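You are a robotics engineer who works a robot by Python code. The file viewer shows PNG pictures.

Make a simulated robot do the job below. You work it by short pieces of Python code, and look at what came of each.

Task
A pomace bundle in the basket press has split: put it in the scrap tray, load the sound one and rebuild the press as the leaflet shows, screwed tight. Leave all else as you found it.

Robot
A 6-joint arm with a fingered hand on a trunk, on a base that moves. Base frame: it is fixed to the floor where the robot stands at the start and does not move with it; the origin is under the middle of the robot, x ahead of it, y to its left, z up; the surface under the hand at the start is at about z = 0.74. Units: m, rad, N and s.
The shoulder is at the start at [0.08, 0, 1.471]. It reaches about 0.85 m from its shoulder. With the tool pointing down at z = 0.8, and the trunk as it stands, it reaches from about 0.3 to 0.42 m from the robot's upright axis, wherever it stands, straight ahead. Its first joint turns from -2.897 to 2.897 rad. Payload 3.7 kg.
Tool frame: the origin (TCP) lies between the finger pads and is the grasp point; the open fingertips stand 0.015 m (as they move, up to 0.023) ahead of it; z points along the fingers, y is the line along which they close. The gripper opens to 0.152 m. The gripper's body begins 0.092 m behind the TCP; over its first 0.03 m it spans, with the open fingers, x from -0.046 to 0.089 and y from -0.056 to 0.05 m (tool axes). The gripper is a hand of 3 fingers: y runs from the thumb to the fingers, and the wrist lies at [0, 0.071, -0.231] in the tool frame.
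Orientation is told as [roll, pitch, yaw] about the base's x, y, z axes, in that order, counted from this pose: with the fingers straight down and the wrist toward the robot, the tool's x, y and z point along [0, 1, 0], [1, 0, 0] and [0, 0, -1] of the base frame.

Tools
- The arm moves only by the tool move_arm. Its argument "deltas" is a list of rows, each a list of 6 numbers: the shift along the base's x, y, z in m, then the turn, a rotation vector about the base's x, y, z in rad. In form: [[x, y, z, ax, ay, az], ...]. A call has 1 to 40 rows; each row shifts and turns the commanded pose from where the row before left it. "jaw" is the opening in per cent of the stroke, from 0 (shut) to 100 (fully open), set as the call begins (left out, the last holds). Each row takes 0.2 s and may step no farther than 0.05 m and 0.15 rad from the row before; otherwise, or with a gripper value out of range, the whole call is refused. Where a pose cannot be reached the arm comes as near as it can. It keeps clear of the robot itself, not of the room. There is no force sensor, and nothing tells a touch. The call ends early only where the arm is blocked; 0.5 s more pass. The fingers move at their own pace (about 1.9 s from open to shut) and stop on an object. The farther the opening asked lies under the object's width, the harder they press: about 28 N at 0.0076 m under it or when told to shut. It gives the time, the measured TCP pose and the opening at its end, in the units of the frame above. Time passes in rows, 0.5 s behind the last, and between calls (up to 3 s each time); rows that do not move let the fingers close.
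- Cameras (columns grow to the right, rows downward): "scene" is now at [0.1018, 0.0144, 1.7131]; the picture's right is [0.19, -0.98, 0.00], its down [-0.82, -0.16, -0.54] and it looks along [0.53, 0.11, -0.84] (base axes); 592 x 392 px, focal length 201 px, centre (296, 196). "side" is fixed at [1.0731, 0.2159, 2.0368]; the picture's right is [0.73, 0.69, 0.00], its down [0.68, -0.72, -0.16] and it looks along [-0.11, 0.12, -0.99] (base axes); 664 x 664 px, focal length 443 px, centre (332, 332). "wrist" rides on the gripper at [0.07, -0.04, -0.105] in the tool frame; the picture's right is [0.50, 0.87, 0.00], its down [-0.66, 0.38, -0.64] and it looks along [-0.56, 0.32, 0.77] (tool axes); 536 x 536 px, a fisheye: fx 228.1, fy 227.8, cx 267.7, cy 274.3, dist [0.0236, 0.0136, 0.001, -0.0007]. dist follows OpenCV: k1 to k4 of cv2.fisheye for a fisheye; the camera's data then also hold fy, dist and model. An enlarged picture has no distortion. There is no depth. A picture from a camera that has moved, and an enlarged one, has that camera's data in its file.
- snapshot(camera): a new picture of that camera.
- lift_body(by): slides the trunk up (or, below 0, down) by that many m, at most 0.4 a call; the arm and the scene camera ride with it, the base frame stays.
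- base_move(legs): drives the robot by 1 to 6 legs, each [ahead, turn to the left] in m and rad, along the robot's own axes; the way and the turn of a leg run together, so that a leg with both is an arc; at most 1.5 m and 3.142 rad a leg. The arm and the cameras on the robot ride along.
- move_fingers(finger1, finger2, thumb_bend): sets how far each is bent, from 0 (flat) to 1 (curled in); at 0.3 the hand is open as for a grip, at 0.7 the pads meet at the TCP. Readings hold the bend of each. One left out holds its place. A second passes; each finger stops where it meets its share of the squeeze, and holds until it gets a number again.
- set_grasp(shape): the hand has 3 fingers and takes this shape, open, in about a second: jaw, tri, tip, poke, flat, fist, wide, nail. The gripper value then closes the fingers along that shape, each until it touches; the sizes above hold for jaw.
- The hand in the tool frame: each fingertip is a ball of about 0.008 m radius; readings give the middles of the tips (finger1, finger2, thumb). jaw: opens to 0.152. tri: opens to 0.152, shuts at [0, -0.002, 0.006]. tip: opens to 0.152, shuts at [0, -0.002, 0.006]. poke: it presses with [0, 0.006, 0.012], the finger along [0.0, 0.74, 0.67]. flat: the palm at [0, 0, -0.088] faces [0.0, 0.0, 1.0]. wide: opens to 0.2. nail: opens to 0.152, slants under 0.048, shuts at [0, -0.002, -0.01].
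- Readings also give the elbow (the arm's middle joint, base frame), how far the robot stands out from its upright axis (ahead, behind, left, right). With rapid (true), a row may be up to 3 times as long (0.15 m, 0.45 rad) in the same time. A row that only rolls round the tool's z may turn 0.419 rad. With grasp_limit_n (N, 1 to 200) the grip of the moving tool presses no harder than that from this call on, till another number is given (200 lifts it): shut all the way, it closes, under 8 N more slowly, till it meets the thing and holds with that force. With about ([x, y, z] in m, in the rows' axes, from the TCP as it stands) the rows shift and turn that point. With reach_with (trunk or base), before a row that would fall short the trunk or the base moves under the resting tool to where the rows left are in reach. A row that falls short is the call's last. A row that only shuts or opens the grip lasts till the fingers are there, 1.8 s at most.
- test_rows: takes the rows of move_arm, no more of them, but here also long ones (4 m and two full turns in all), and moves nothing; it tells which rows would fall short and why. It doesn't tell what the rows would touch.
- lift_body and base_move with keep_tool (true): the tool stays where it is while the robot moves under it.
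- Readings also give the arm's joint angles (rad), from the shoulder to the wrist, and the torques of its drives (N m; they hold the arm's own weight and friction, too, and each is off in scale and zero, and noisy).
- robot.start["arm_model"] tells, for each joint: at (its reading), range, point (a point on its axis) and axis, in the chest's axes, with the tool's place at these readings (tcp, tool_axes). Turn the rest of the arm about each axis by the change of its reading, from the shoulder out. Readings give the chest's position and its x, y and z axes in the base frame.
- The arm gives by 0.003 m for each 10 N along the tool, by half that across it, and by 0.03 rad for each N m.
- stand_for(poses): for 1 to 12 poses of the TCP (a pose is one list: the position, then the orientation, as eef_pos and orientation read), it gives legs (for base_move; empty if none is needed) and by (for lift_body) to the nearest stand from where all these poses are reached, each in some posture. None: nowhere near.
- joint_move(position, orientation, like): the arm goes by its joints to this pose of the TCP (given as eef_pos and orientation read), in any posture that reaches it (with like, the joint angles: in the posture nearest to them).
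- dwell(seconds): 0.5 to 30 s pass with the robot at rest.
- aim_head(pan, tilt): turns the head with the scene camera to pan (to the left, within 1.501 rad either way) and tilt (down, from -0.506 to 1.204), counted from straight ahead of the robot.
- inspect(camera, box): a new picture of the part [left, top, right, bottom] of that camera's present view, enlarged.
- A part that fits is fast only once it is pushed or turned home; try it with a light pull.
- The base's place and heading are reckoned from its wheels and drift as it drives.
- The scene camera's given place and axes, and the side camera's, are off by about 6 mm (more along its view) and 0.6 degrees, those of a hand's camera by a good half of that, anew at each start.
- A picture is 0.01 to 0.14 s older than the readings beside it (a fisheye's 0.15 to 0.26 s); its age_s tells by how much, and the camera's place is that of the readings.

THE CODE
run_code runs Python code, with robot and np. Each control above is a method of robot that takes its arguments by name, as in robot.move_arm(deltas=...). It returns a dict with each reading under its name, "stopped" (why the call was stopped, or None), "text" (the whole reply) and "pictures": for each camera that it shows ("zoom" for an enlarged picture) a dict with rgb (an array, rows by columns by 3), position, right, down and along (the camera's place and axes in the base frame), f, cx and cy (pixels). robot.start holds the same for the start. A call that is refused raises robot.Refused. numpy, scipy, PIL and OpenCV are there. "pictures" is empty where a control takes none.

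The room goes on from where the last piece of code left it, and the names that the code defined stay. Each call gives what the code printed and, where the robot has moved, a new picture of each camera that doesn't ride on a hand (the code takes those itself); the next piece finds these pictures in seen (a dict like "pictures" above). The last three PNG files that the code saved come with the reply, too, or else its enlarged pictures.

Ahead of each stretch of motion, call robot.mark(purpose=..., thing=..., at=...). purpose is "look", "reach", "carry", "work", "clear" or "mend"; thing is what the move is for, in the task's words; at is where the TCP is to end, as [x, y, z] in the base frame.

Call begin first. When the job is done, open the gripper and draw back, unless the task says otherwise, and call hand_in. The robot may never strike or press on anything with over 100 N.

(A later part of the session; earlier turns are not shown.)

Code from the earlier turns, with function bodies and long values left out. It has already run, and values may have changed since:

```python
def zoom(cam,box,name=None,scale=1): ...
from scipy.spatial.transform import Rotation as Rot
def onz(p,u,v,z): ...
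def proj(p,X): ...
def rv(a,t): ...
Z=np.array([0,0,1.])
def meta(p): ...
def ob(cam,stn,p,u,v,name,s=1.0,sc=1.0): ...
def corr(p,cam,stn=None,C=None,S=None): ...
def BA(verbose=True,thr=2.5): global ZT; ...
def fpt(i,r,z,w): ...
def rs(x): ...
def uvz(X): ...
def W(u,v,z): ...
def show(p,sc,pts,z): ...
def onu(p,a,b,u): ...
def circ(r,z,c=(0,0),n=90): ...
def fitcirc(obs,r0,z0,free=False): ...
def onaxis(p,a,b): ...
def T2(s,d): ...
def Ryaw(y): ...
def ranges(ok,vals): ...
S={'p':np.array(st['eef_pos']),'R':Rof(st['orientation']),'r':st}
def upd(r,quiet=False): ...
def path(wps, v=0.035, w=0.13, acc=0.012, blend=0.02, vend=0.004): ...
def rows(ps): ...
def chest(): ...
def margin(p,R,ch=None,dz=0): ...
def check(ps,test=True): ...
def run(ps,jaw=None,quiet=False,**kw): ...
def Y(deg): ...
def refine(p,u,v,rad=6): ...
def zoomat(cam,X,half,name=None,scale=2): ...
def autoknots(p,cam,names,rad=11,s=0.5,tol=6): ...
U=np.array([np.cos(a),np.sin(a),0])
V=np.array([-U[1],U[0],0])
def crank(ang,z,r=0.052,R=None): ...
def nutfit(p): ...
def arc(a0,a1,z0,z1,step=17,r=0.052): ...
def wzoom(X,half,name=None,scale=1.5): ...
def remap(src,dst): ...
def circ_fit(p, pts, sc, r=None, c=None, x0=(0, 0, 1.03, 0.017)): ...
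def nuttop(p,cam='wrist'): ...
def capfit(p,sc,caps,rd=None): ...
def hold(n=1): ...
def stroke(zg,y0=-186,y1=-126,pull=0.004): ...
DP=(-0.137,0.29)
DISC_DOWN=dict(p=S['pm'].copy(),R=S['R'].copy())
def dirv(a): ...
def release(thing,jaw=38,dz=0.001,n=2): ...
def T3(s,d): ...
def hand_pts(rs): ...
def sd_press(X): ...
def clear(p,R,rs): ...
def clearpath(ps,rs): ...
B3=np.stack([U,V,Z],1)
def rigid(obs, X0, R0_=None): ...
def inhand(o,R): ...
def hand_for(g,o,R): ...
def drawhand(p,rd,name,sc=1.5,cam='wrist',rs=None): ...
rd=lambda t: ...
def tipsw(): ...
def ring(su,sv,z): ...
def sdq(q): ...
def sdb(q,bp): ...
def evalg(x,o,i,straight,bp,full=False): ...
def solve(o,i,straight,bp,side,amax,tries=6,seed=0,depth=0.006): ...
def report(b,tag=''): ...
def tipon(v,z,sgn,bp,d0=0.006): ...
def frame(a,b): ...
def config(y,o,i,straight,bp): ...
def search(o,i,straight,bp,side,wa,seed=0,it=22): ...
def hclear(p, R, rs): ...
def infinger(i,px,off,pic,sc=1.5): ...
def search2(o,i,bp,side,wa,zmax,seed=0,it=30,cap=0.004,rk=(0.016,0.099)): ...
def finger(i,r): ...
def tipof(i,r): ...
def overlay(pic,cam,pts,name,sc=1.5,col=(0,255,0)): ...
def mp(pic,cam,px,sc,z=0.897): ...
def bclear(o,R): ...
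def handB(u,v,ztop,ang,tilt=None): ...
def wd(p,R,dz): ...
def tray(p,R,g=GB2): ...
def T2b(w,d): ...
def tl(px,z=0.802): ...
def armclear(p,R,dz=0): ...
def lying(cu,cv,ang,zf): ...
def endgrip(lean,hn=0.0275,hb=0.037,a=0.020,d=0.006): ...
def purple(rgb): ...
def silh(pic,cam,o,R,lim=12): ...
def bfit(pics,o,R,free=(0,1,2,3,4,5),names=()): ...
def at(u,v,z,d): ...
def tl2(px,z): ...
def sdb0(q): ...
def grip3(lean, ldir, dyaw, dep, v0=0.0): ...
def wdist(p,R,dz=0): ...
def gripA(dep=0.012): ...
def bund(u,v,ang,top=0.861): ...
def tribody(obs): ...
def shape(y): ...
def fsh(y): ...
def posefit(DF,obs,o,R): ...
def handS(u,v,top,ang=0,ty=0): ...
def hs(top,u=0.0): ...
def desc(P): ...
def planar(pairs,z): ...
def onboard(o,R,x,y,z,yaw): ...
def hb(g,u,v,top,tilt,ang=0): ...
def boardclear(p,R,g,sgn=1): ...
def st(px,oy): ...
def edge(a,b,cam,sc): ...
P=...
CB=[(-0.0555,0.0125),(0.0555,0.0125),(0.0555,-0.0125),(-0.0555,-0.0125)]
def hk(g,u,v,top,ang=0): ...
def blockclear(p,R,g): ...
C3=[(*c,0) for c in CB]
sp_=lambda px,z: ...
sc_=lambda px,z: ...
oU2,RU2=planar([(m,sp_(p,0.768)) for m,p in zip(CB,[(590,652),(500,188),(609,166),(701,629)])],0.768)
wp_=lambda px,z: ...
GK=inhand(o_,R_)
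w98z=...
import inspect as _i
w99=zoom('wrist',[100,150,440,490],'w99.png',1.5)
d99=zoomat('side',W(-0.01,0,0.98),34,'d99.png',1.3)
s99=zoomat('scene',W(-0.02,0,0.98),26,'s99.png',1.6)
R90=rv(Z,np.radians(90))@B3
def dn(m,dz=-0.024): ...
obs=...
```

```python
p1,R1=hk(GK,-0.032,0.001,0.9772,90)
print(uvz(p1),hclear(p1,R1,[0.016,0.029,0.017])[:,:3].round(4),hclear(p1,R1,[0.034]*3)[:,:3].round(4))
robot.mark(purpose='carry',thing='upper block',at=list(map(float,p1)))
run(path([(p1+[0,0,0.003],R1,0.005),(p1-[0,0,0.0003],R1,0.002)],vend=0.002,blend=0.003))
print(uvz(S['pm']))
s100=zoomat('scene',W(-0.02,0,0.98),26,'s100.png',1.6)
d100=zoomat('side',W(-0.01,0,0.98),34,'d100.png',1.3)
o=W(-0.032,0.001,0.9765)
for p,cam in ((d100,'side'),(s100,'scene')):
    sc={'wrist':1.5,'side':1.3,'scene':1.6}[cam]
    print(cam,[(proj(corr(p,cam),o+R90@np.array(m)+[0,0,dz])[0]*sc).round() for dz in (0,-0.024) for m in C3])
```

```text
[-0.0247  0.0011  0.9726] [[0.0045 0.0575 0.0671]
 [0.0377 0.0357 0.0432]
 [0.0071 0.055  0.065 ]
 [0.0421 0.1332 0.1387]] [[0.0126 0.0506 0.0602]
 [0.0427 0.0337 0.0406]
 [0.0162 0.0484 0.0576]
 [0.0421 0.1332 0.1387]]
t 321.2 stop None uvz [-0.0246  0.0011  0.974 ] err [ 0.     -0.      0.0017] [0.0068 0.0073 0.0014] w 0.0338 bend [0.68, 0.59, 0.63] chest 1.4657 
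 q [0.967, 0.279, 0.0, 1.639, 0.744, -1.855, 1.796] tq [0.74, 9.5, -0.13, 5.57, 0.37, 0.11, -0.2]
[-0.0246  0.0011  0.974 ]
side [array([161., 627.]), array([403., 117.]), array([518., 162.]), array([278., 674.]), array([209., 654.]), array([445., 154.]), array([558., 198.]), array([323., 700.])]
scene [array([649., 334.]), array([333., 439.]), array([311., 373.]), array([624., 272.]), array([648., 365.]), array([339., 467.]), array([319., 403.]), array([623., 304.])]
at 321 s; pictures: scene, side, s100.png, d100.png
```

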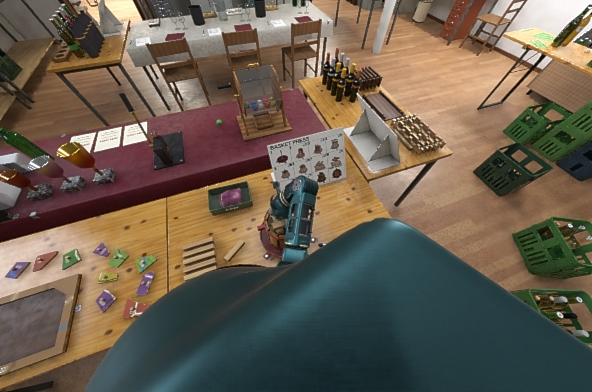

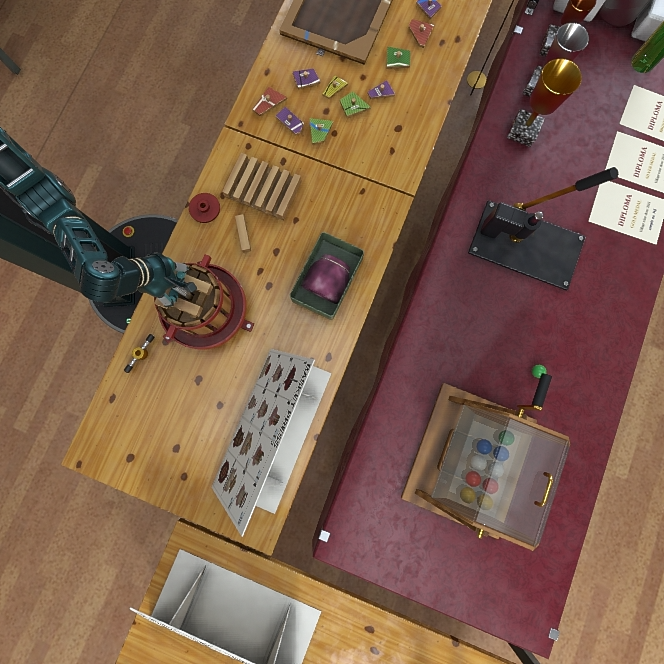

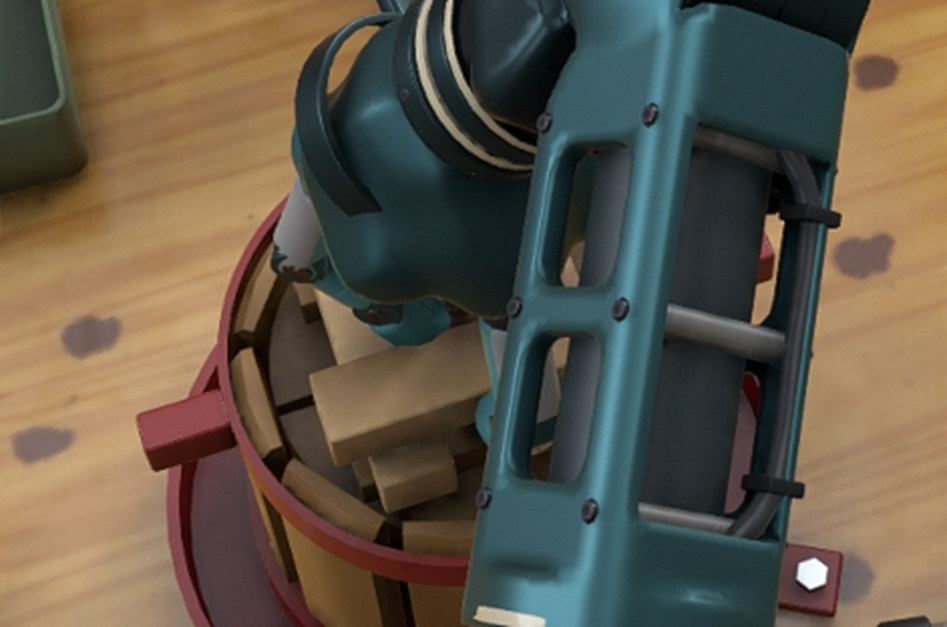

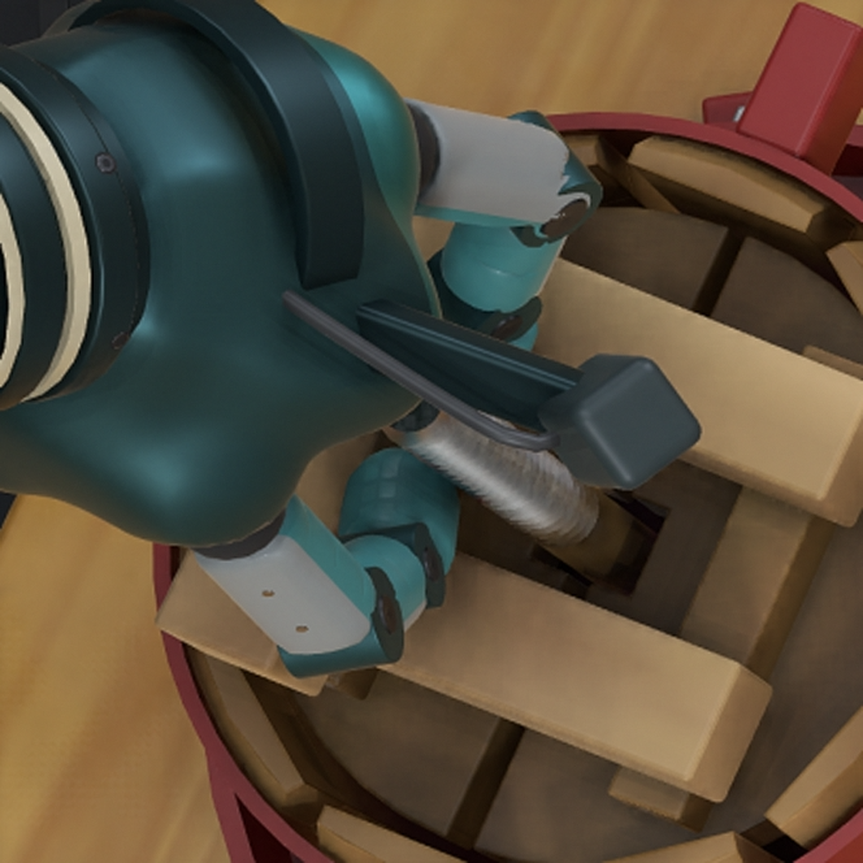

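```python
run([(S['p']-[0,0,0.0008],S['R'])],quiet=True)
release('upper block',jaw=33,dz=0.0005)
print(uvz(S['pm']),tipsw())
d101=zoomat('side',oU2,26,None)
overlay(d101,'side',[oU2+RU2@np.array(m)+[0,0,dz] for dz in (0,-0.024) for m in C3],'d101.png',1.3)
d102=zoomat('side',W(-0.01,0,0.98),34,'d102.png',1.3)
pg,Rg=onboard(oU2,RU2,0,0.0075,-0.003,-270)
print(uvz(pg),Rot.from_matrix(Rg@Y(0).T).as_rotvec(degrees=True),margin(pg,Rg))
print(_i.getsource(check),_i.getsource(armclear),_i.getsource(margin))
```

```text
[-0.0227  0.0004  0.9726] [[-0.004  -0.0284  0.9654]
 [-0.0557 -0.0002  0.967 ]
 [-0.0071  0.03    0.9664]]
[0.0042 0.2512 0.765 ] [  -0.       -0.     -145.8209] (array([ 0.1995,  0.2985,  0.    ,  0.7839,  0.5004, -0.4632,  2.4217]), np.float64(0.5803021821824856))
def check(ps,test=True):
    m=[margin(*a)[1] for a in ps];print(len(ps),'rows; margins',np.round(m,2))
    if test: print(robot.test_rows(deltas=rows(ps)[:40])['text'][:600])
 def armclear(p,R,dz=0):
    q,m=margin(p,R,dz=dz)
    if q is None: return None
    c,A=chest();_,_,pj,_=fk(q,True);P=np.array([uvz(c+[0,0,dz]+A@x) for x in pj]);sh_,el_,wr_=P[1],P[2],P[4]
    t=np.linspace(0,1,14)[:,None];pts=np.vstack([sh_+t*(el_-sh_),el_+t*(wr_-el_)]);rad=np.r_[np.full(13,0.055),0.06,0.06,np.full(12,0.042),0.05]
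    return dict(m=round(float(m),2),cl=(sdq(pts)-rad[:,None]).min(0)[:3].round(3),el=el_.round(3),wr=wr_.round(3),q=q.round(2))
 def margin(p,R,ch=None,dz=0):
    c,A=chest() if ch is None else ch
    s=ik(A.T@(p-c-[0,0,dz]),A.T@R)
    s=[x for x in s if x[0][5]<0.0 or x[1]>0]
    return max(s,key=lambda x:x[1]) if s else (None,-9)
at 323 s; pictures: scene, side, d101.png, d102.png
```

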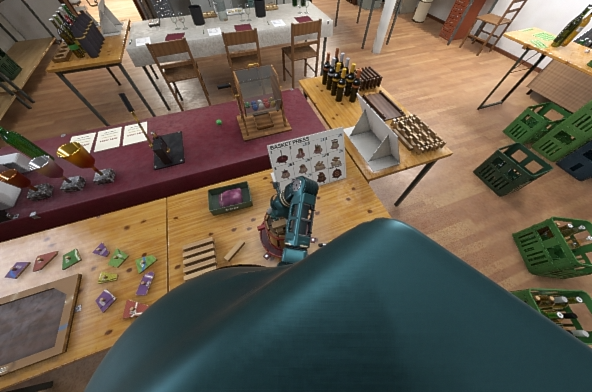

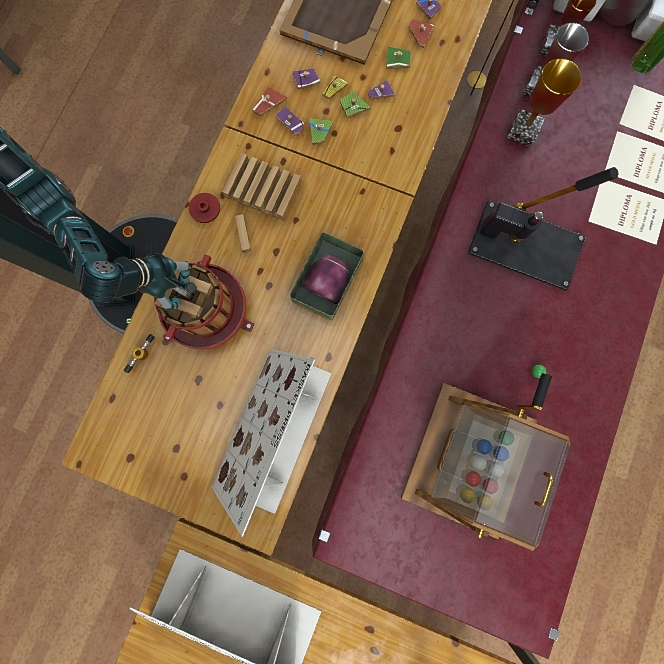

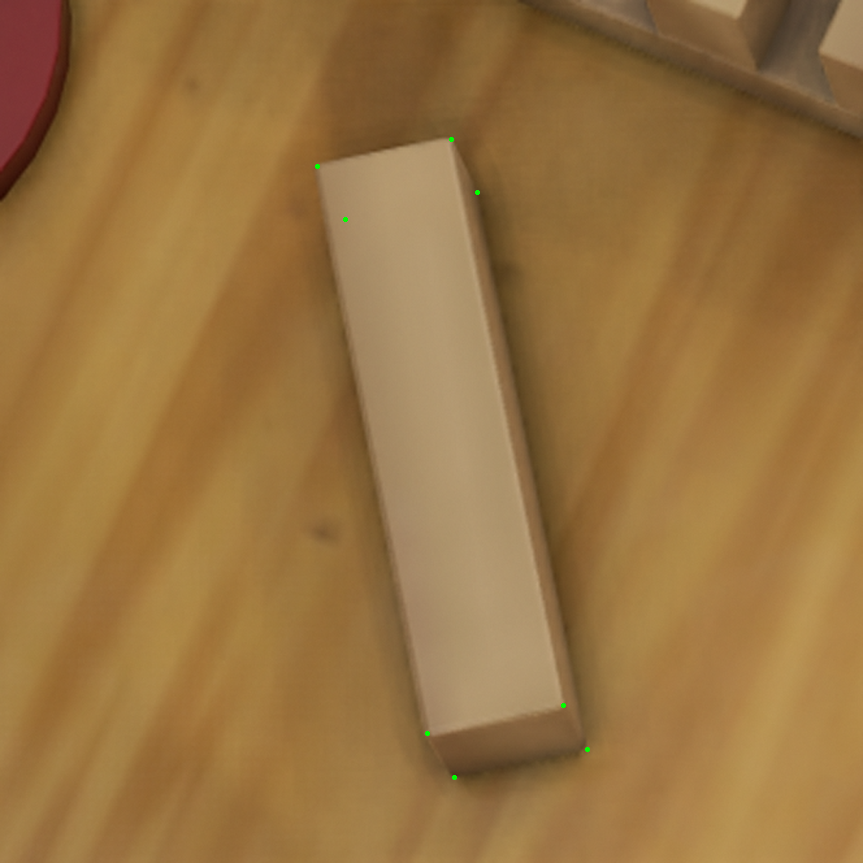

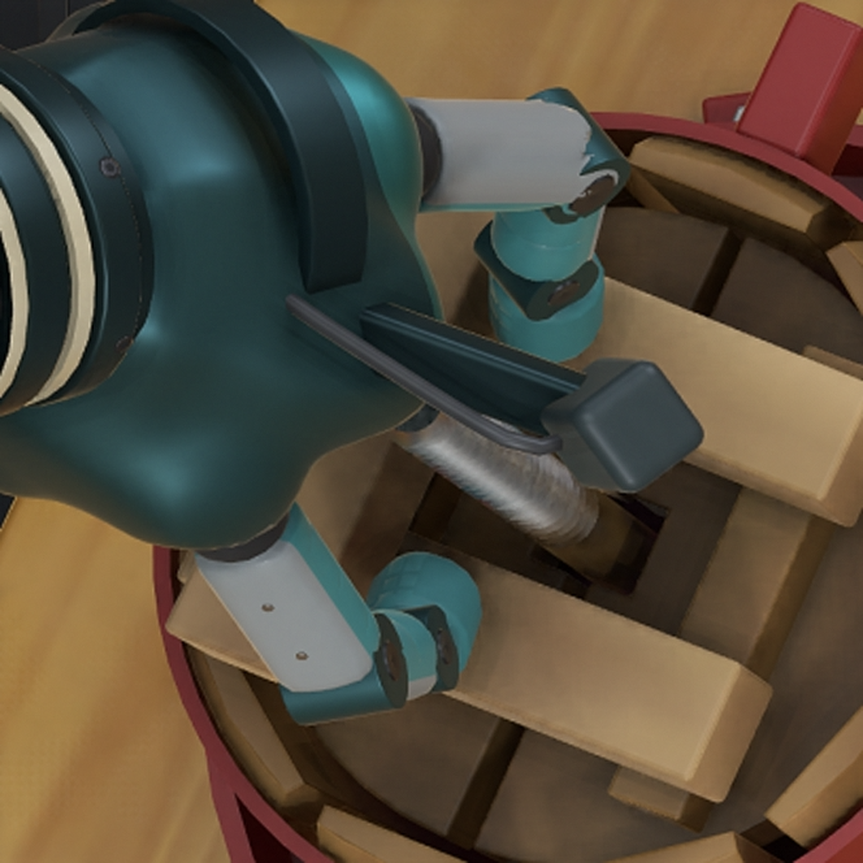

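```python
q=uvz(pg)
wps=[(W(-0.0247,0.001,1.0),S['R'],0.015),(W(-0.022,0.003,1.058),Y(-120)),(W(-0.005,0.14,1.05),Y(-135)),(W(q[0],q[1],0.96),Rg),(W(q[0],q[1],0.80),Rg),(pg,Rg,0.012)]
ps=path(wps,v=0.04,blend=0.02)
for p,R in ps:
    a=armclear(p,R)
    print(uvz(p).round(3),hclear(p,R,[0.034]*3)[:,:3].min(0).round(3),a['m'],a['cl'])
print(robot.test_rows(deltas=rows(ps)[:40])['text'][:400])
```

```text
[-0.025  0.001  0.983] [0.013 0.043 0.05 ] 0.13 [0.159 0.223 0.227]
[-0.025  0.001  0.997] [0.013 0.057 0.063] 0.09 [0.172 0.23  0.233]
[-0.024  0.002  1.015] [0.012 0.074 0.08 ] 0.05 [0.187 0.235 0.236]
[-0.023  0.003  1.043] [0.018 0.102 0.108] -0.0 [0.204 0.233 0.234]
[-0.019  0.026  1.057] [0.024 0.115 0.121] 0.01 [0.21  0.232 0.233]
[-0.014  0.064  1.054] [0.03  0.112 0.116] 0.1 [0.21  0.236 0.236]
[-0.01   0.102  1.052] [0.058 0.11  0.115] 0.18 [0.215 0.24  0.24 ]
[-0.005  0.139  1.047] [0.085 0.107 0.109] 0.27 [0.221 0.245 0.245]
[-0.003  0.17   1.026] [0.106 0.098 0.089] 0.4 [0.219 0.252 0.252]
[-0.     0.2    1.002] [0.126 0.1   0.078] 0.37 [0.214 0.251 0.253]
[0.002 0.23  0.977] [0.151 0.109 0.082] 0.27 [0.216 0.247 0.246]
[0.004 0.25  0.949] [0.171 0.115 0.082] 0.21 [0.214 0.234 0.225]
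[0.004 0.251 0.911] [0.172 0.103 0.07 ] 0.24 [0.193 0.202 0.191]
[0.004 0.251 0.872] [0.172 0.098 0.061] 0.29 [0.176 0.17  0.157]
[0.004 0.251 0.836] [0.172 0.098 0.063] 0.34 [0.166 0.143 0.127]
[0.004 0.251 0.811] [0.172 0.098 0.073] 0.39 [0.162 0.125 0.107]
[0.004 0.251 0.797] [0.172 0.098 0.078] 0.43 [0.161 0.116 0.096]
[0.004 0.251 0.785] [0.172 0.098 0.082] 0.47 [0.16  0.11  0.088]
[0.004 0.251 0.774] [0.172 0.098 0.081] 0.53 [0.16  0.104 0.081]
[0.004 0.251 0.765] [0.172 0.098 0.079] 0.58 [0.16  0.1   0.076]
every row is in reach
fingertips at the last pose, as now bent (base frame): [[0.543, 0.362, 0.759], [0.494, 0.395, 0.759], [0.546, 0.421, 0.759]]
at 323 s; pictures: scene, side
```

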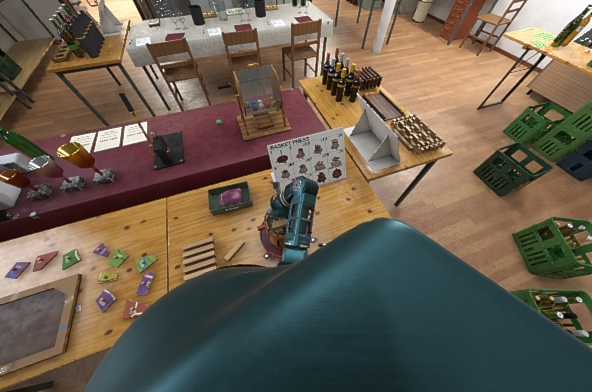

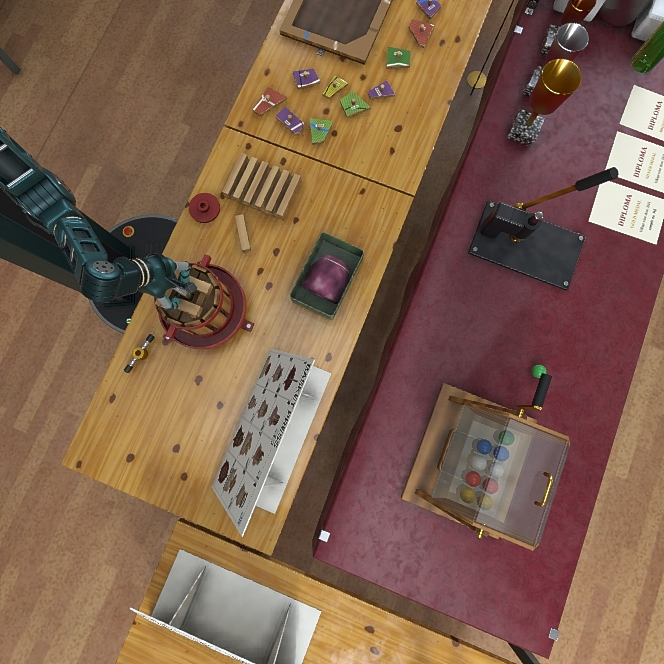

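```python
wps=[(W(-0.0247,0.001,1.0),S['R'],0.015),(W(-0.024,0.002,1.047),Y(-126)),(W(-0.005,0.14,1.04),Y(-138)),(W(q[0],q[1],0.95),Rg),(W(q[0],q[1],0.80),Rg),(pg,Rg,0.012)]
ps=path(wps,v=0.04,blend=0.016)
print([ (round(margin(p,R)[1],2), hclear(p,R,[0.034]*3)[:,:3].min().round(3)) for p,R in ps[:9]])
robot.mark(purpose='reach',thing='upper block',at=list(map(float,pg)))
run(ps,jaw=32)
w103=zoom('wrist',[168,150,368,350],None)
overlay(w103,'wrist',[oU2+RU2@np.array(m)+[0,0,dz] for dz in (0,-0.024) for m in C3],'w103.png',1.5)
d103=zoomat('side',W(-0.01,0,0.98),34,'d103.png',1.3)
print(tipsw())
```

```text
[(np.float64(0.13), np.float64(0.013)), (np.float64(0.1), np.float64(0.013)), (np.float64(0.07), np.float64(0.013)), (np.float64(0.05), np.float64(0.018)), (np.float64(0.12), np.float64(0.012)), (np.float64(0.2), np.float64(0.034)), (np.float64(0.27), np.float64(0.064)), (np.float64(0.37), np.float64(0.091)), (np.float64(0.4), np.float64(0.073))]
t 327.1 stop None uvz [0.005  0.2519 0.7639] err [ 0.0004  0.0009 -0.0011] [0.0072 0.0036 0.0028] w 0.0483 bend [0.57, 0.57, 0.58] chest 1.4651 
 q [0.211, 0.305, 0.0, 0.764, 0.541, -0.459, 2.375] tq [1.09, 11.09, -0.09, 5.97, 0.18, 0.18, -0.13]
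[[ 0.0062  0.2189  0.7576]
 [-0.0239  0.2663  0.7578]
 [ 0.032   0.2702  0.7582]]
at 327 s; pictures: scene, side, w103.png, d103.png
```

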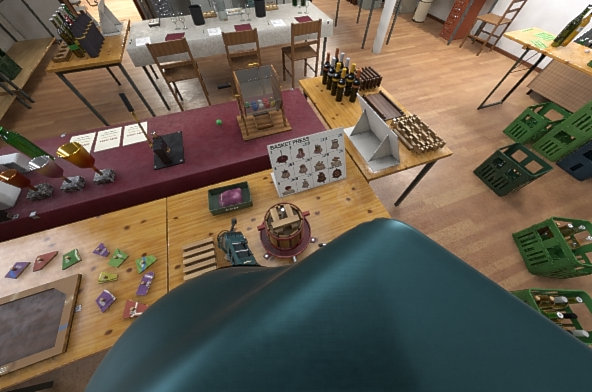

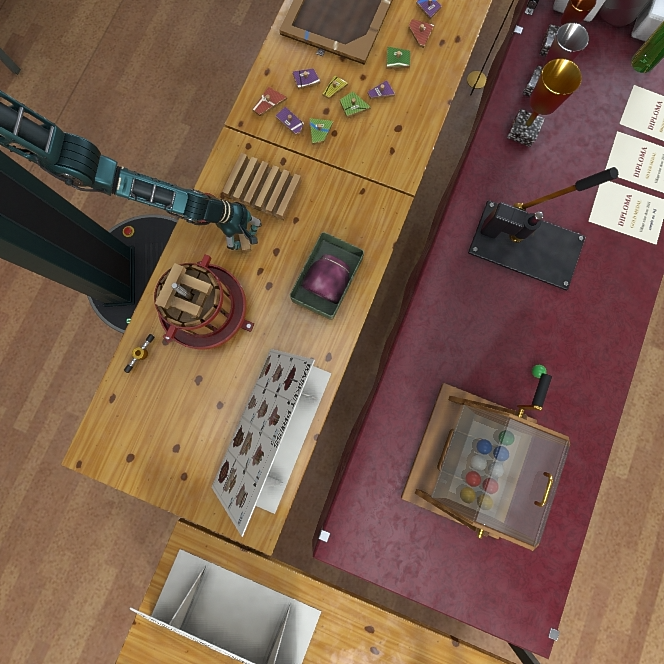

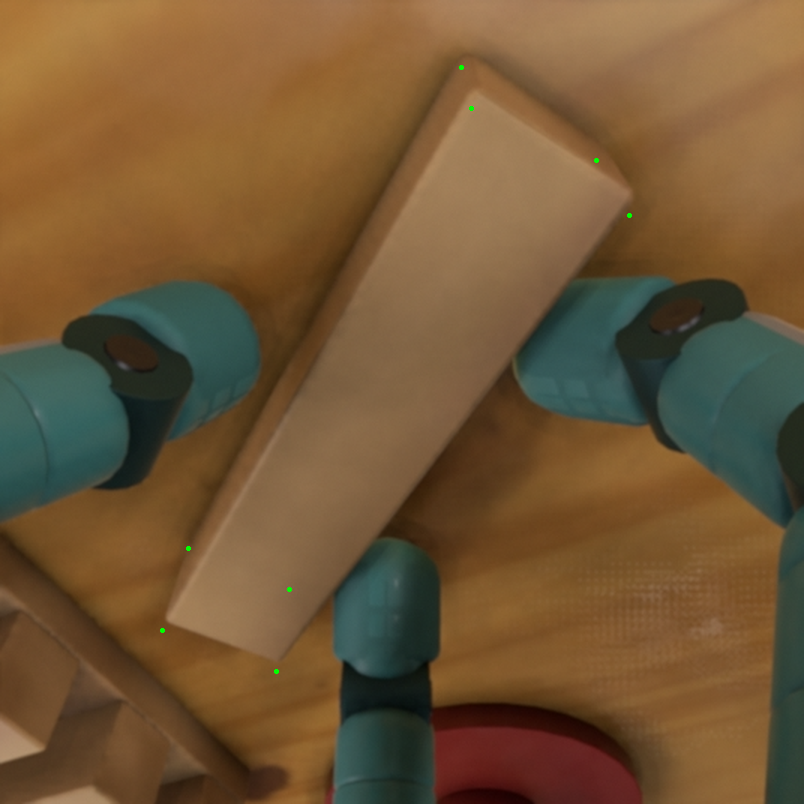

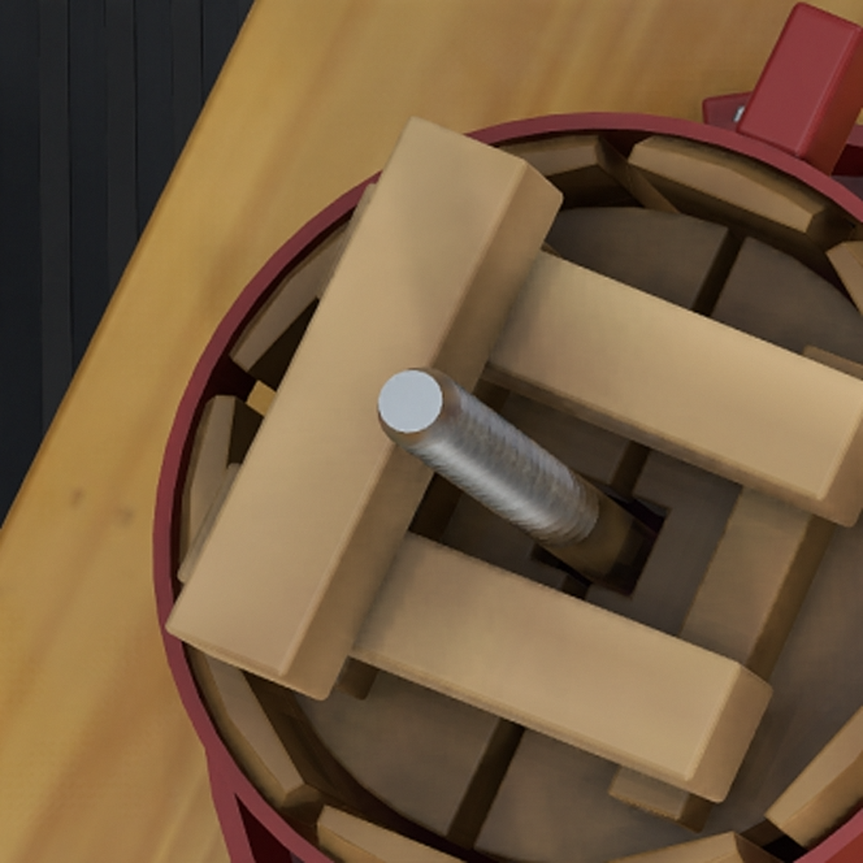

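```python
c=corr(d103,'side')
obs=[(c,1.3,C3[0],(165,627)),(c,1.3,C3[1],(412,118)),(c,1.3,C3[2],(524,160)),(c,1.3,C3[3],(285,675)),(c,1.3,dn(C3[3]),(327,699)),(c,1.3,dn(C3[2]),(563,197))]
P=[uvz(onz(c,np.array(a[3])/1.3,0.9765)) for a in obs[:4]] 
print(np.array(P),np.mean(P,0))
robot.mark(purpose='reach',thing='upper block',at=list(map(float,pg)))
run(hold(4),jaw=0,grasp_limit_n=15)
print(tipsw())
w104=zoom('wrist',[168,150,368,350],'w104.png',1.5)
d104=zoomat('side',oU2,26,'d104.png',1.3)
```

```text
Traceback (most recent call last):
  File "code183", line 3, in <module>
    P=[uvz(onz(c,np.array(a[3])/1.3,0.9765)) for a in obs[:4]]
           ~~~^^^^^^^^^^^^^^^^^^^^^^^^^^^^^
TypeError: onz() missing 1 required positional argument: 'z'
at 327 s; pictures: none, as the robot has not moved
```

```python
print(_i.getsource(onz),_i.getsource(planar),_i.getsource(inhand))
P=[uvz(onz(c,a[3][0]/1.3,a[3][1]/1.3,0.9765)) for a in obs[:4]] 
print(np.array(P),np.mean(P,0))
robot.mark(purpose='reach',thing='upper block',at=list(map(float,pg)))
run(hold(4),jaw=0,grasp_limit_n=15)
print(tipsw())
w104=zoom('wrist',[168,150,368,350],'w104.png',1.5)
d104=zoomat('side',oU2,26,'d104.png',1.3)
```

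```text
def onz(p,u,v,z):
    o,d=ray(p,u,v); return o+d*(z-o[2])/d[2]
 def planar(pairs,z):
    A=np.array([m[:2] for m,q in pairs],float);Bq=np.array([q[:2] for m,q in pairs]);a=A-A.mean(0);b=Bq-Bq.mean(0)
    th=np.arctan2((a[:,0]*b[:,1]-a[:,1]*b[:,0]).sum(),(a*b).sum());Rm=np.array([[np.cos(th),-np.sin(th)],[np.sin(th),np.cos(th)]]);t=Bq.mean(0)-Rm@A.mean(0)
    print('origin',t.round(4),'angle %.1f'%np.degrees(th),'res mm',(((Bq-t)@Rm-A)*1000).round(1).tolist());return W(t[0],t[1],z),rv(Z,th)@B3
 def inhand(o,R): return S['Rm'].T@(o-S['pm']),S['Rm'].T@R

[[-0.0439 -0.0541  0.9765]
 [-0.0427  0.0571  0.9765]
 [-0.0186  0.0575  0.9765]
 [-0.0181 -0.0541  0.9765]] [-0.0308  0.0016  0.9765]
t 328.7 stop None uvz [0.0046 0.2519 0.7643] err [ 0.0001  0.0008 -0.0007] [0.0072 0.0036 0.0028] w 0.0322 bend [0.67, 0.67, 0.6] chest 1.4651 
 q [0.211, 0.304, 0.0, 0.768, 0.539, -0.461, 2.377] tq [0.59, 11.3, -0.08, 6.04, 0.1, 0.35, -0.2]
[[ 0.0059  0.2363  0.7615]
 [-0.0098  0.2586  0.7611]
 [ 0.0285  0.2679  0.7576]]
at 329 s; pictures: scene, side, w104.png, d104.png
```

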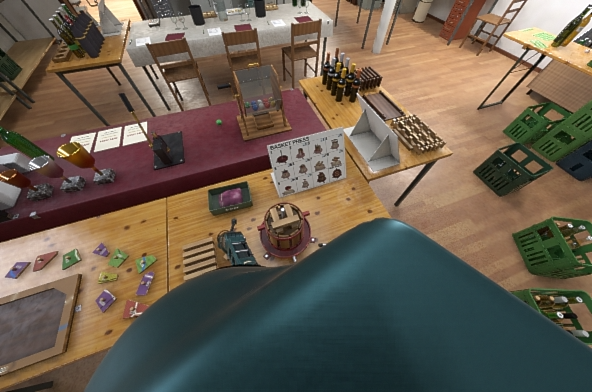

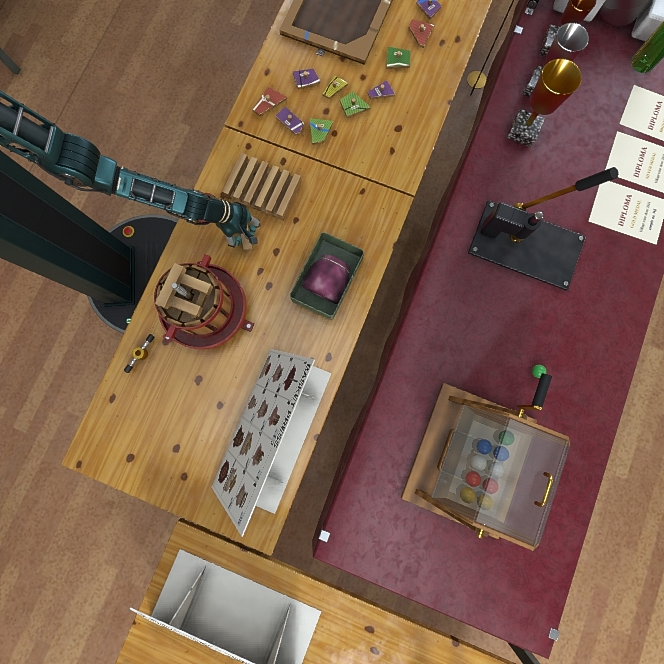

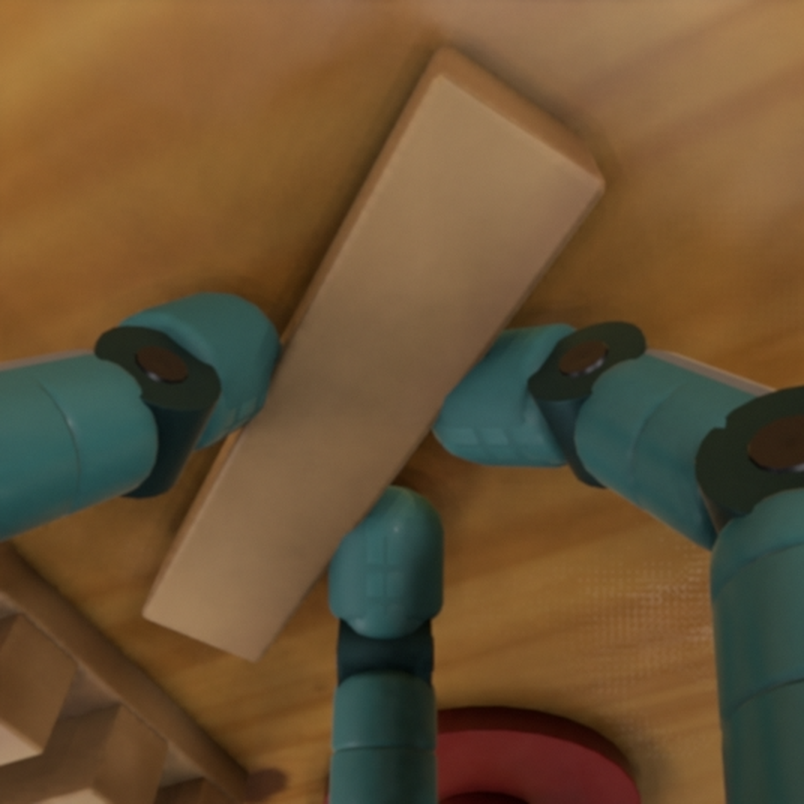

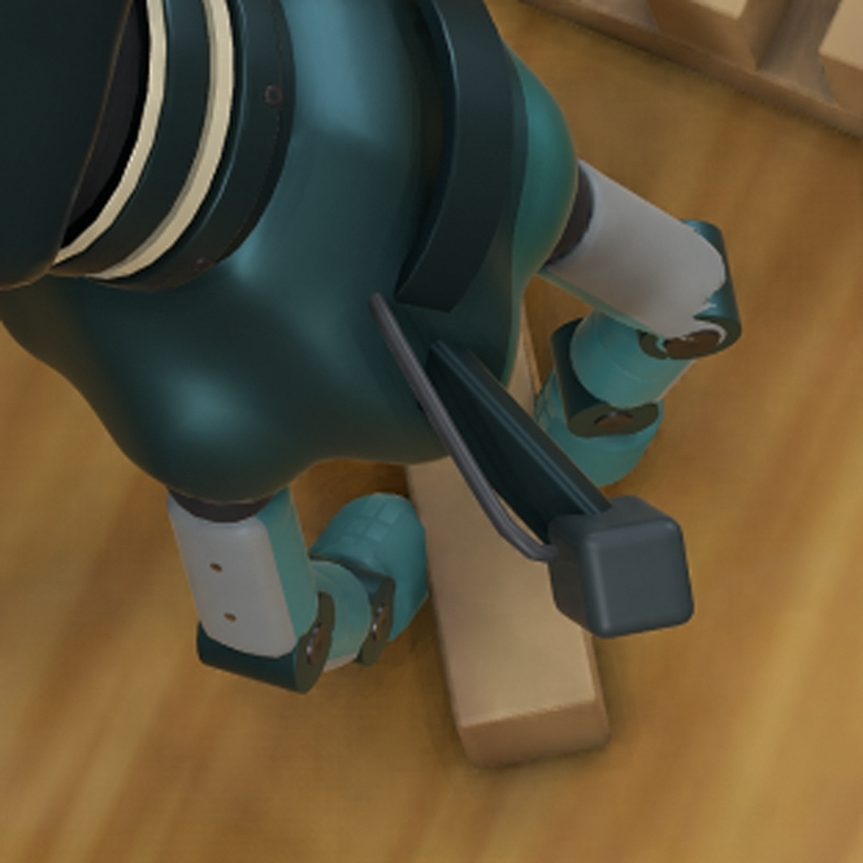

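```python
cw=corr(w104,'wrist');cs=corr(d104,'side')
obs=[(cw,1.5,C3[3],(440,76)),(cw,1.5,C3[0],(604,183)),(cw,1.5,C3[1],(255,659)),(cw,1.5,C3[2],(144,614)),(cw,1.5,dn(C3[3]),(443,45)),
(cs,1.3,C3[0],(460,727)),(cs,1.3,C3[3],(592,702)),(cs,1.3,dn(C3[0]),(478,767)),(cs,1.3,dn(C3[3]),(609,742))]
o,R=rigid(obs,oU2,RU2)
print(uvz(oU2))
oo,RR=planar([(m,uvz(onz(cw,x/1.5,y/1.5,0.768))) for _,_,m,(x,y) in obs[:4]],0.768)
GK2=inhand(oo,RR);print(GK2)
p1,R1=hk(GK2,0.036,0.001,0.988,90);print(uvz(p1),Rot.from_matrix(R1@Y(0).T).as_rotvec(degrees=True),margin(p1,R1))
p2,R2=hk(GK2,0.031,0.001,0.9772,90)
print(hclear(p2,R2,[0.0156,0.0156,0.029])[:,:3])
```

```text
origin [0.0149 0.2577 0.7684] euler uvz [  2.8912   0.5297 124.5173] res mm 1.5
[0.0104 0.2554 0.768 ]
origin [0.0151 0.2572] angle 124.2 res mm [[0.3, 0.1], [-0.0, -0.2], [0.5, -0.2], [-0.9, 0.3]]
(array([ 0.0016, -0.0116, -0.0037]), array([[-1.    , -0.0022, -0.007 ],
       [-0.0022,  1.    , -0.004 ],
       [ 0.007 , -0.004 , -1.    ]]))
[0.0244 0.0026 0.9843] [   0.0982    0.7184 -179.8724] (array([ 0.7976,  0.2298,  0.    ,  1.7569,  0.2318, -1.3221,  2.8206]), np.float64(0.18139085779177133))
[[-0.      0.0613  0.0714]
 [ 0.0038  0.058   0.0683]
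 [ 0.0325  0.0388  0.047 ]
 [ 0.0429  0.1348  0.1405]]
at 329 s; pictures: none, as the robot has not moved
```

```python
p1,R1=hk(GK2,0.038,-0.0005,0.987,90)
q=uvz(S['p'])
wps=[(S['p']+[0,0,0.03],S['R'],0.015),(W(0.015,0.245,0.97),Y(-148)),(W(0.06,0.12,1.025),Y(-160)),(W(0.062,0.012,1.005),R1),(p1,R1,0.012)]
ps=path(wps,v=0.036,blend=0.025)
for p,R in ps:
    a=armclear(p,R)
    print(uvz(p).round(3),hclear(p,R,[0.0156,0.0156,0.029])[:,:3].min(0).round(3),blockclear(p,R,GK2).round(3),a['m'],a['cl'],a['el'])
print(robot.test_rows(deltas=rows(ps)[:40])['text'][:400])
```

```text
[0.004 0.251 0.776] [0.181 0.107 0.082] [0.198 0.122 0.154] 0.52 [0.16  0.105 0.082] [-0.271  0.155  1.145]
[0.004 0.251 0.79 ] [0.181 0.107 0.082] [0.198 0.122 0.143] 0.46 [0.16  0.112 0.092] [-0.281  0.152  1.142]
[0.005 0.251 0.807] [0.18  0.106 0.079] [0.198 0.122 0.13 ] 0.4 [0.161 0.122 0.103] [-0.289  0.15   1.139]
[0.007 0.25  0.834] [0.179 0.105 0.072] [0.197 0.121 0.112] 0.34 [0.164 0.14  0.123] [-0.298  0.147  1.136]
[0.009 0.249 0.868] [0.178 0.104 0.067] [0.196 0.12  0.094] 0.28 [0.172 0.165 0.151] [-0.304  0.145  1.134]
[0.011 0.247 0.902] [0.177 0.105 0.07 ] [0.195 0.119 0.087] 0.24 [0.186 0.192 0.181] [-0.305  0.145  1.134]
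[0.013 0.246 0.937] [0.176 0.114 0.084] [0.194 0.118 0.086] 0.2 [0.203 0.221 0.212] [-0.301  0.146  1.135]
[0.017 0.239 0.967] [0.169 0.123 0.094] [0.187 0.113 0.084] 0.18 [0.217 0.244 0.238] [-0.294  0.145  1.137]
[0.026 0.214 0.984] [0.146 0.11  0.088] [0.164 0.095 0.075] 0.19 [0.212 0.244 0.247] [-0.286  0.14   1.139]
[0.037 0.184 0.997] [0.12  0.098 0.08 ] [0.138 0.078 0.076] 0.2 [0.205 0.243 0.245] [-0.276  0.133  1.142]
[0.048 0.154 1.01 ] [0.099 0.09  0.084] [0.115 0.074 0.075] 0.21 [0.201 0.241 0.242] [-0.264  0.124  1.147]
[0.057 0.124 1.021] [0.082 0.087 0.09 ] [0.095 0.075 0.079] 0.22 [0.196 0.236 0.237] [-0.253  0.115  1.151]
[0.061 0.091 1.02 ] [0.059 0.079 0.083] [0.074 0.071 0.076] 0.2 [0.187 0.233 0.234] [-0.251  0.105  1.153]
[0.061 0.057 1.013] [0.036 0.072 0.076] [0.06  0.065 0.069] 0.17 [0.176 0.232 0.233] [-0.252  0.095  1.153]
[0.061 0.029 1.008] [0.028 0.067 0.07 ] [0.054 0.059 0.064] 0.14 [0.169 0.231 0.232] [-0.252  0.087  1.154]
[0.057 0.017 1.003] [0.025 0.061 0.065] [0.048 0.054 0.059] 0.14 [0.164 0.229 0.231] [-0.256  0.084  1.152]
[0.051 0.01  0.999] [0.022 0.056 0.061] [0.042 0.05  0.054] 0.14 [0.16  0.227 0.23 ] [-0.261  0.083  1.15 ]
[0.043 0.006 0.993] [0.018 0.051 0.056] [0.034 0.045 0.049] 0.16 [0.156 0.225 0.228] [-0.269  0.083  1.147]
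[0.034 0.003 0.988] [0.011 0.047 0.053] [0.025 0.039 0.043] 0.17 [0.151 0.223 0.226] [-0.277  0.084  1.144]
[0.026 0.001 0.983] [0.006 0.045 0.052] [0.018 0.034 0.04 ] 0.18 [0.148 0.222 0.224] [-0.284  0.085  1.142]
every row is in reach
fingertips at the last pose, as now bent (base frame): [[0.639, 0.153, 0.98], [0.629, 0.179, 0.98], [0.668, 0.18, 0.976]]
at 329 s; pictures: scene, side
```

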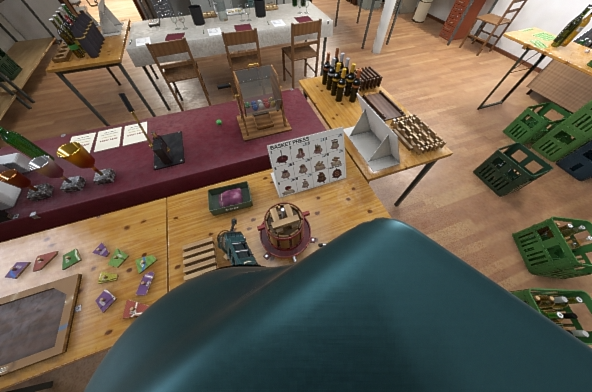

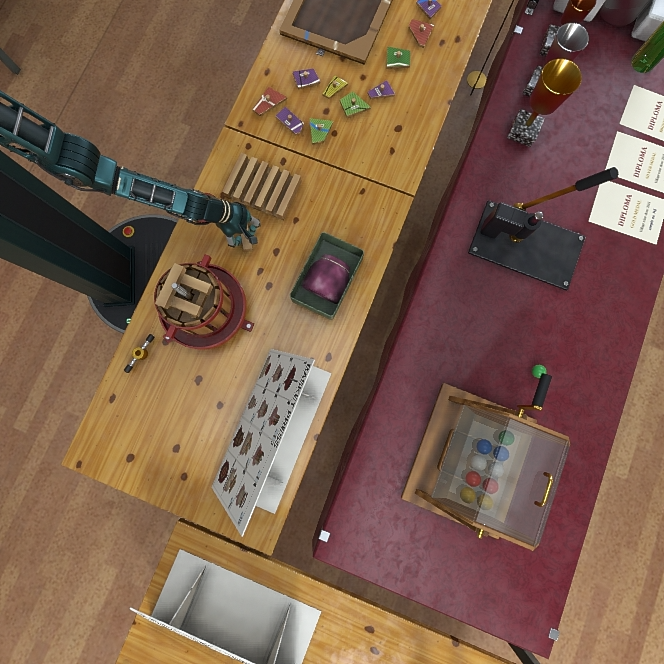

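```python
robot.mark(purpose='carry',thing='upper block',at=list(map(float,hk(GK2,0.0325,-0.0005,0.9772,90)[0])))
run(ps)
o=S['pm']+S['Rm']@GK2[0];R=S['Rm']@GK2[1];print(uvz(o),tipsw())
pts=[o+R@np.array(m)+[0,0,dz] for dz in (0,-0.024) for m in C3]
w105=zoom('wrist',[168,150,368,350],None);overlay(w105,'wrist',pts,'w105.png',1.5)
d105=zoomat('side',W(0.01,0,0.98),34,None);overlay(d105,'side',pts,'d105.png',1.3)
s105=zoomat('scene',W(0.01,0,0.98),26,None);overlay(s105,'scene',pts,'s105.png',1.6)
```

```text
t 333.2 stop None uvz [0.0271 0.0019 0.9834] err [0.0003 0.0011 0.0001] [ 0.0097 -0.0026 -0.0038] w 0.0314 bend [0.68, 0.68, 0.6] chest 1.4651 
 q [0.81, 0.234, 0.0, 1.744, 0.246, -1.311, 2.812] tq [0.75, 12.27, 0.14, 7.16, 0.17, 0.55, -0.15]
[0.0387 0.0003 0.9872] [[ 0.0202 -0.0112  0.9795]
 [ 0.0208  0.0154  0.9798]
 [ 0.0559  0.0017  0.9769]]
at 333 s; pictures: scene, side, w105.png, d105.png, s105.png
```

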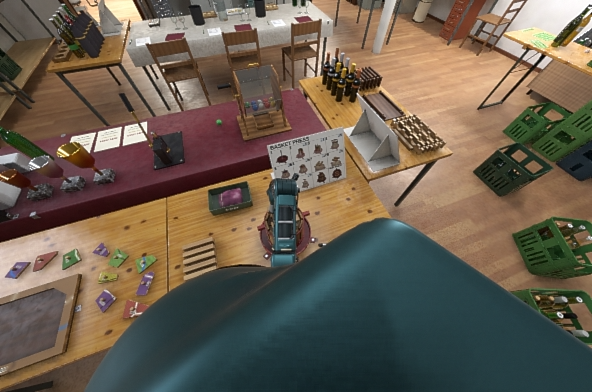

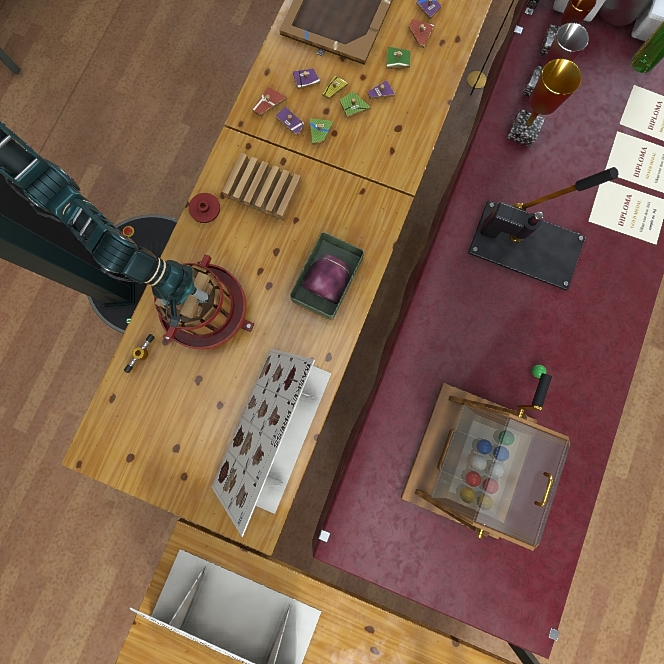

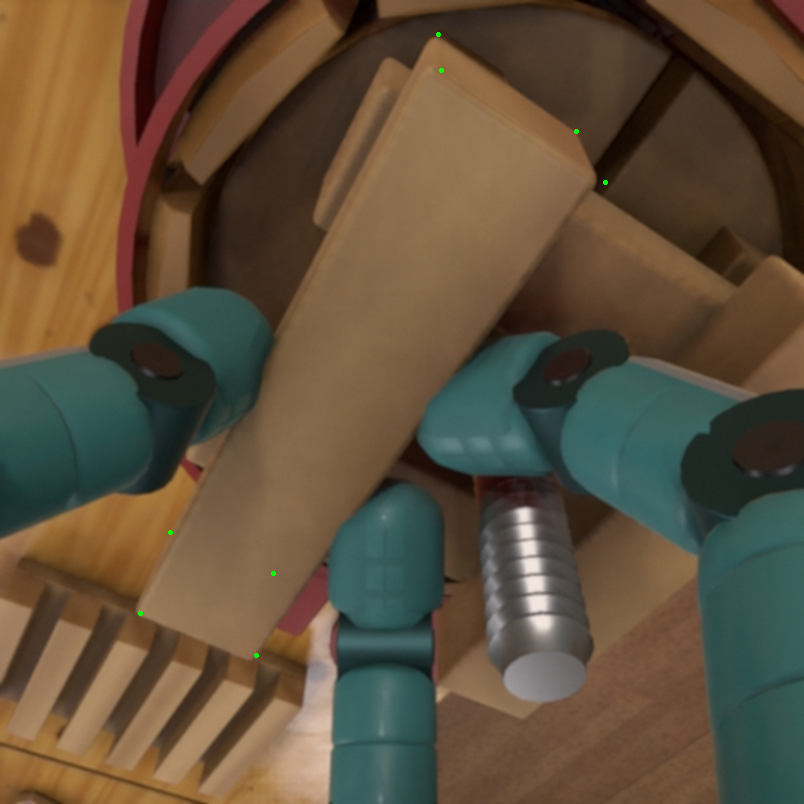

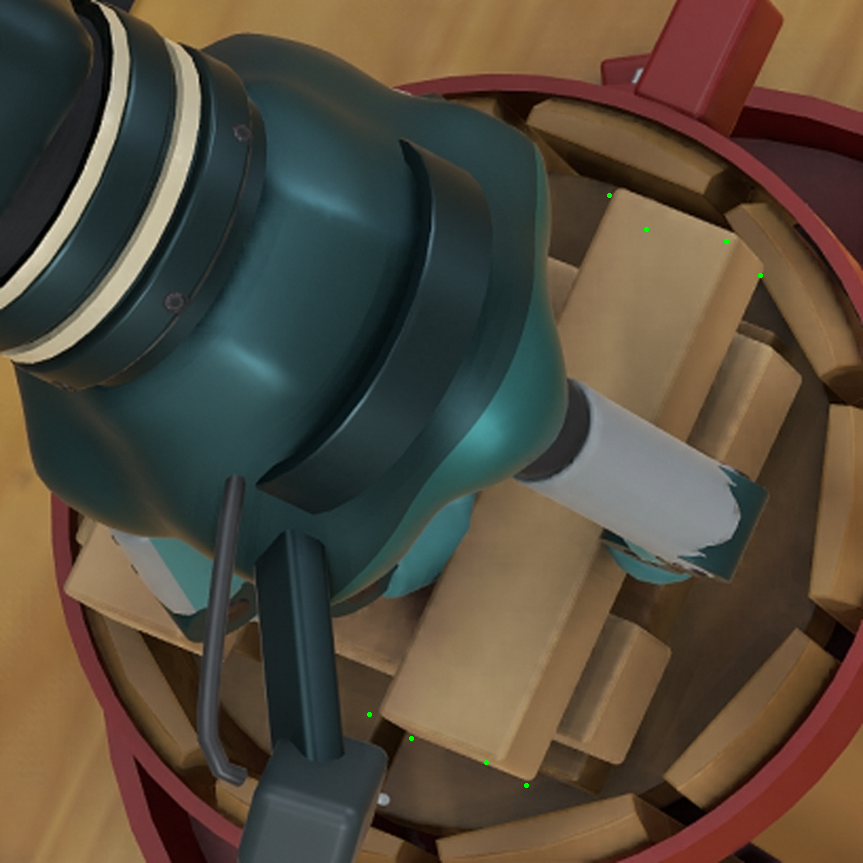

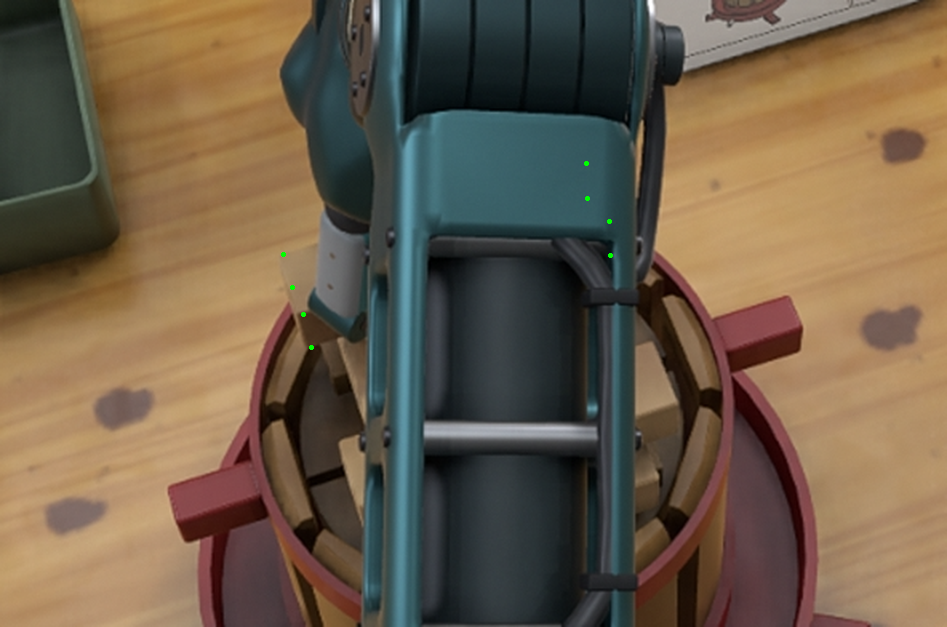

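```python
p2=S['p']-0.007*U-0.001*V-np.array([0,0,0.0112])
run(path([(p2+[0,0,0.003],S['R'],0.005),(p2,S['R'],0.002)],vend=0.002,blend=0.003))
print(tipsw())
print(hclear(S['pm'],S['Rm'],[0.034]*3)[:,:3])
release('upper block',jaw=36,dz=0.0005)
print(uvz(S['pm']),tipsw())
d106=zoomat('side',W(0.01,0,0.98),34,'d106.png',1.3)
d107=zoomat('side',W(-0.137,0.29,0.755),20,'d107.png',1.3)
print(DP,uvz(DP) if len(DP)==3 else None,DISC_DOWN)
```

```text
t 334.5 stop None uvz [0.021  0.0005 0.974 ] err [0.0014 0.001  0.0019] [ 0.0084 -0.0074 -0.0028] w 0.0314 bend [0.68, 0.68, 0.6] chest 1.4658 
 q [0.817, 0.209, 0.0, 1.738, 0.253, -1.281, 2.796] tq [0.78, 9.04, -0.1, 5.57, 0.04, 0.33, -0.24]
[[ 0.0142 -0.0127  0.9701]
 [ 0.0147  0.0139  0.9704]
 [ 0.0498  0.0003  0.9676]]
[[0.0132 0.0505 0.0604]
 [0.0143 0.0501 0.06  ]
 [0.0391 0.0367 0.044 ]
 [0.0432 0.1354 0.1412]]
[0.0194 0.0008 0.9715] [[ 0.0026 -0.0291  0.9651]
 [ 0.0024  0.031   0.9655]
 [ 0.0557  0.0012  0.9659]]
(-0.137, 0.29) None {'p': array([0.382 , 0.3752, 0.768 ]), 'R': array([[ 1.    , -0.0017,  0.    ],
       [-0.0017, -1.    , -0.    ],
       [ 0.    ,  0.    , -1.    ]])}
at 336 s; pictures: scene, side, d106.png, d107.png
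```

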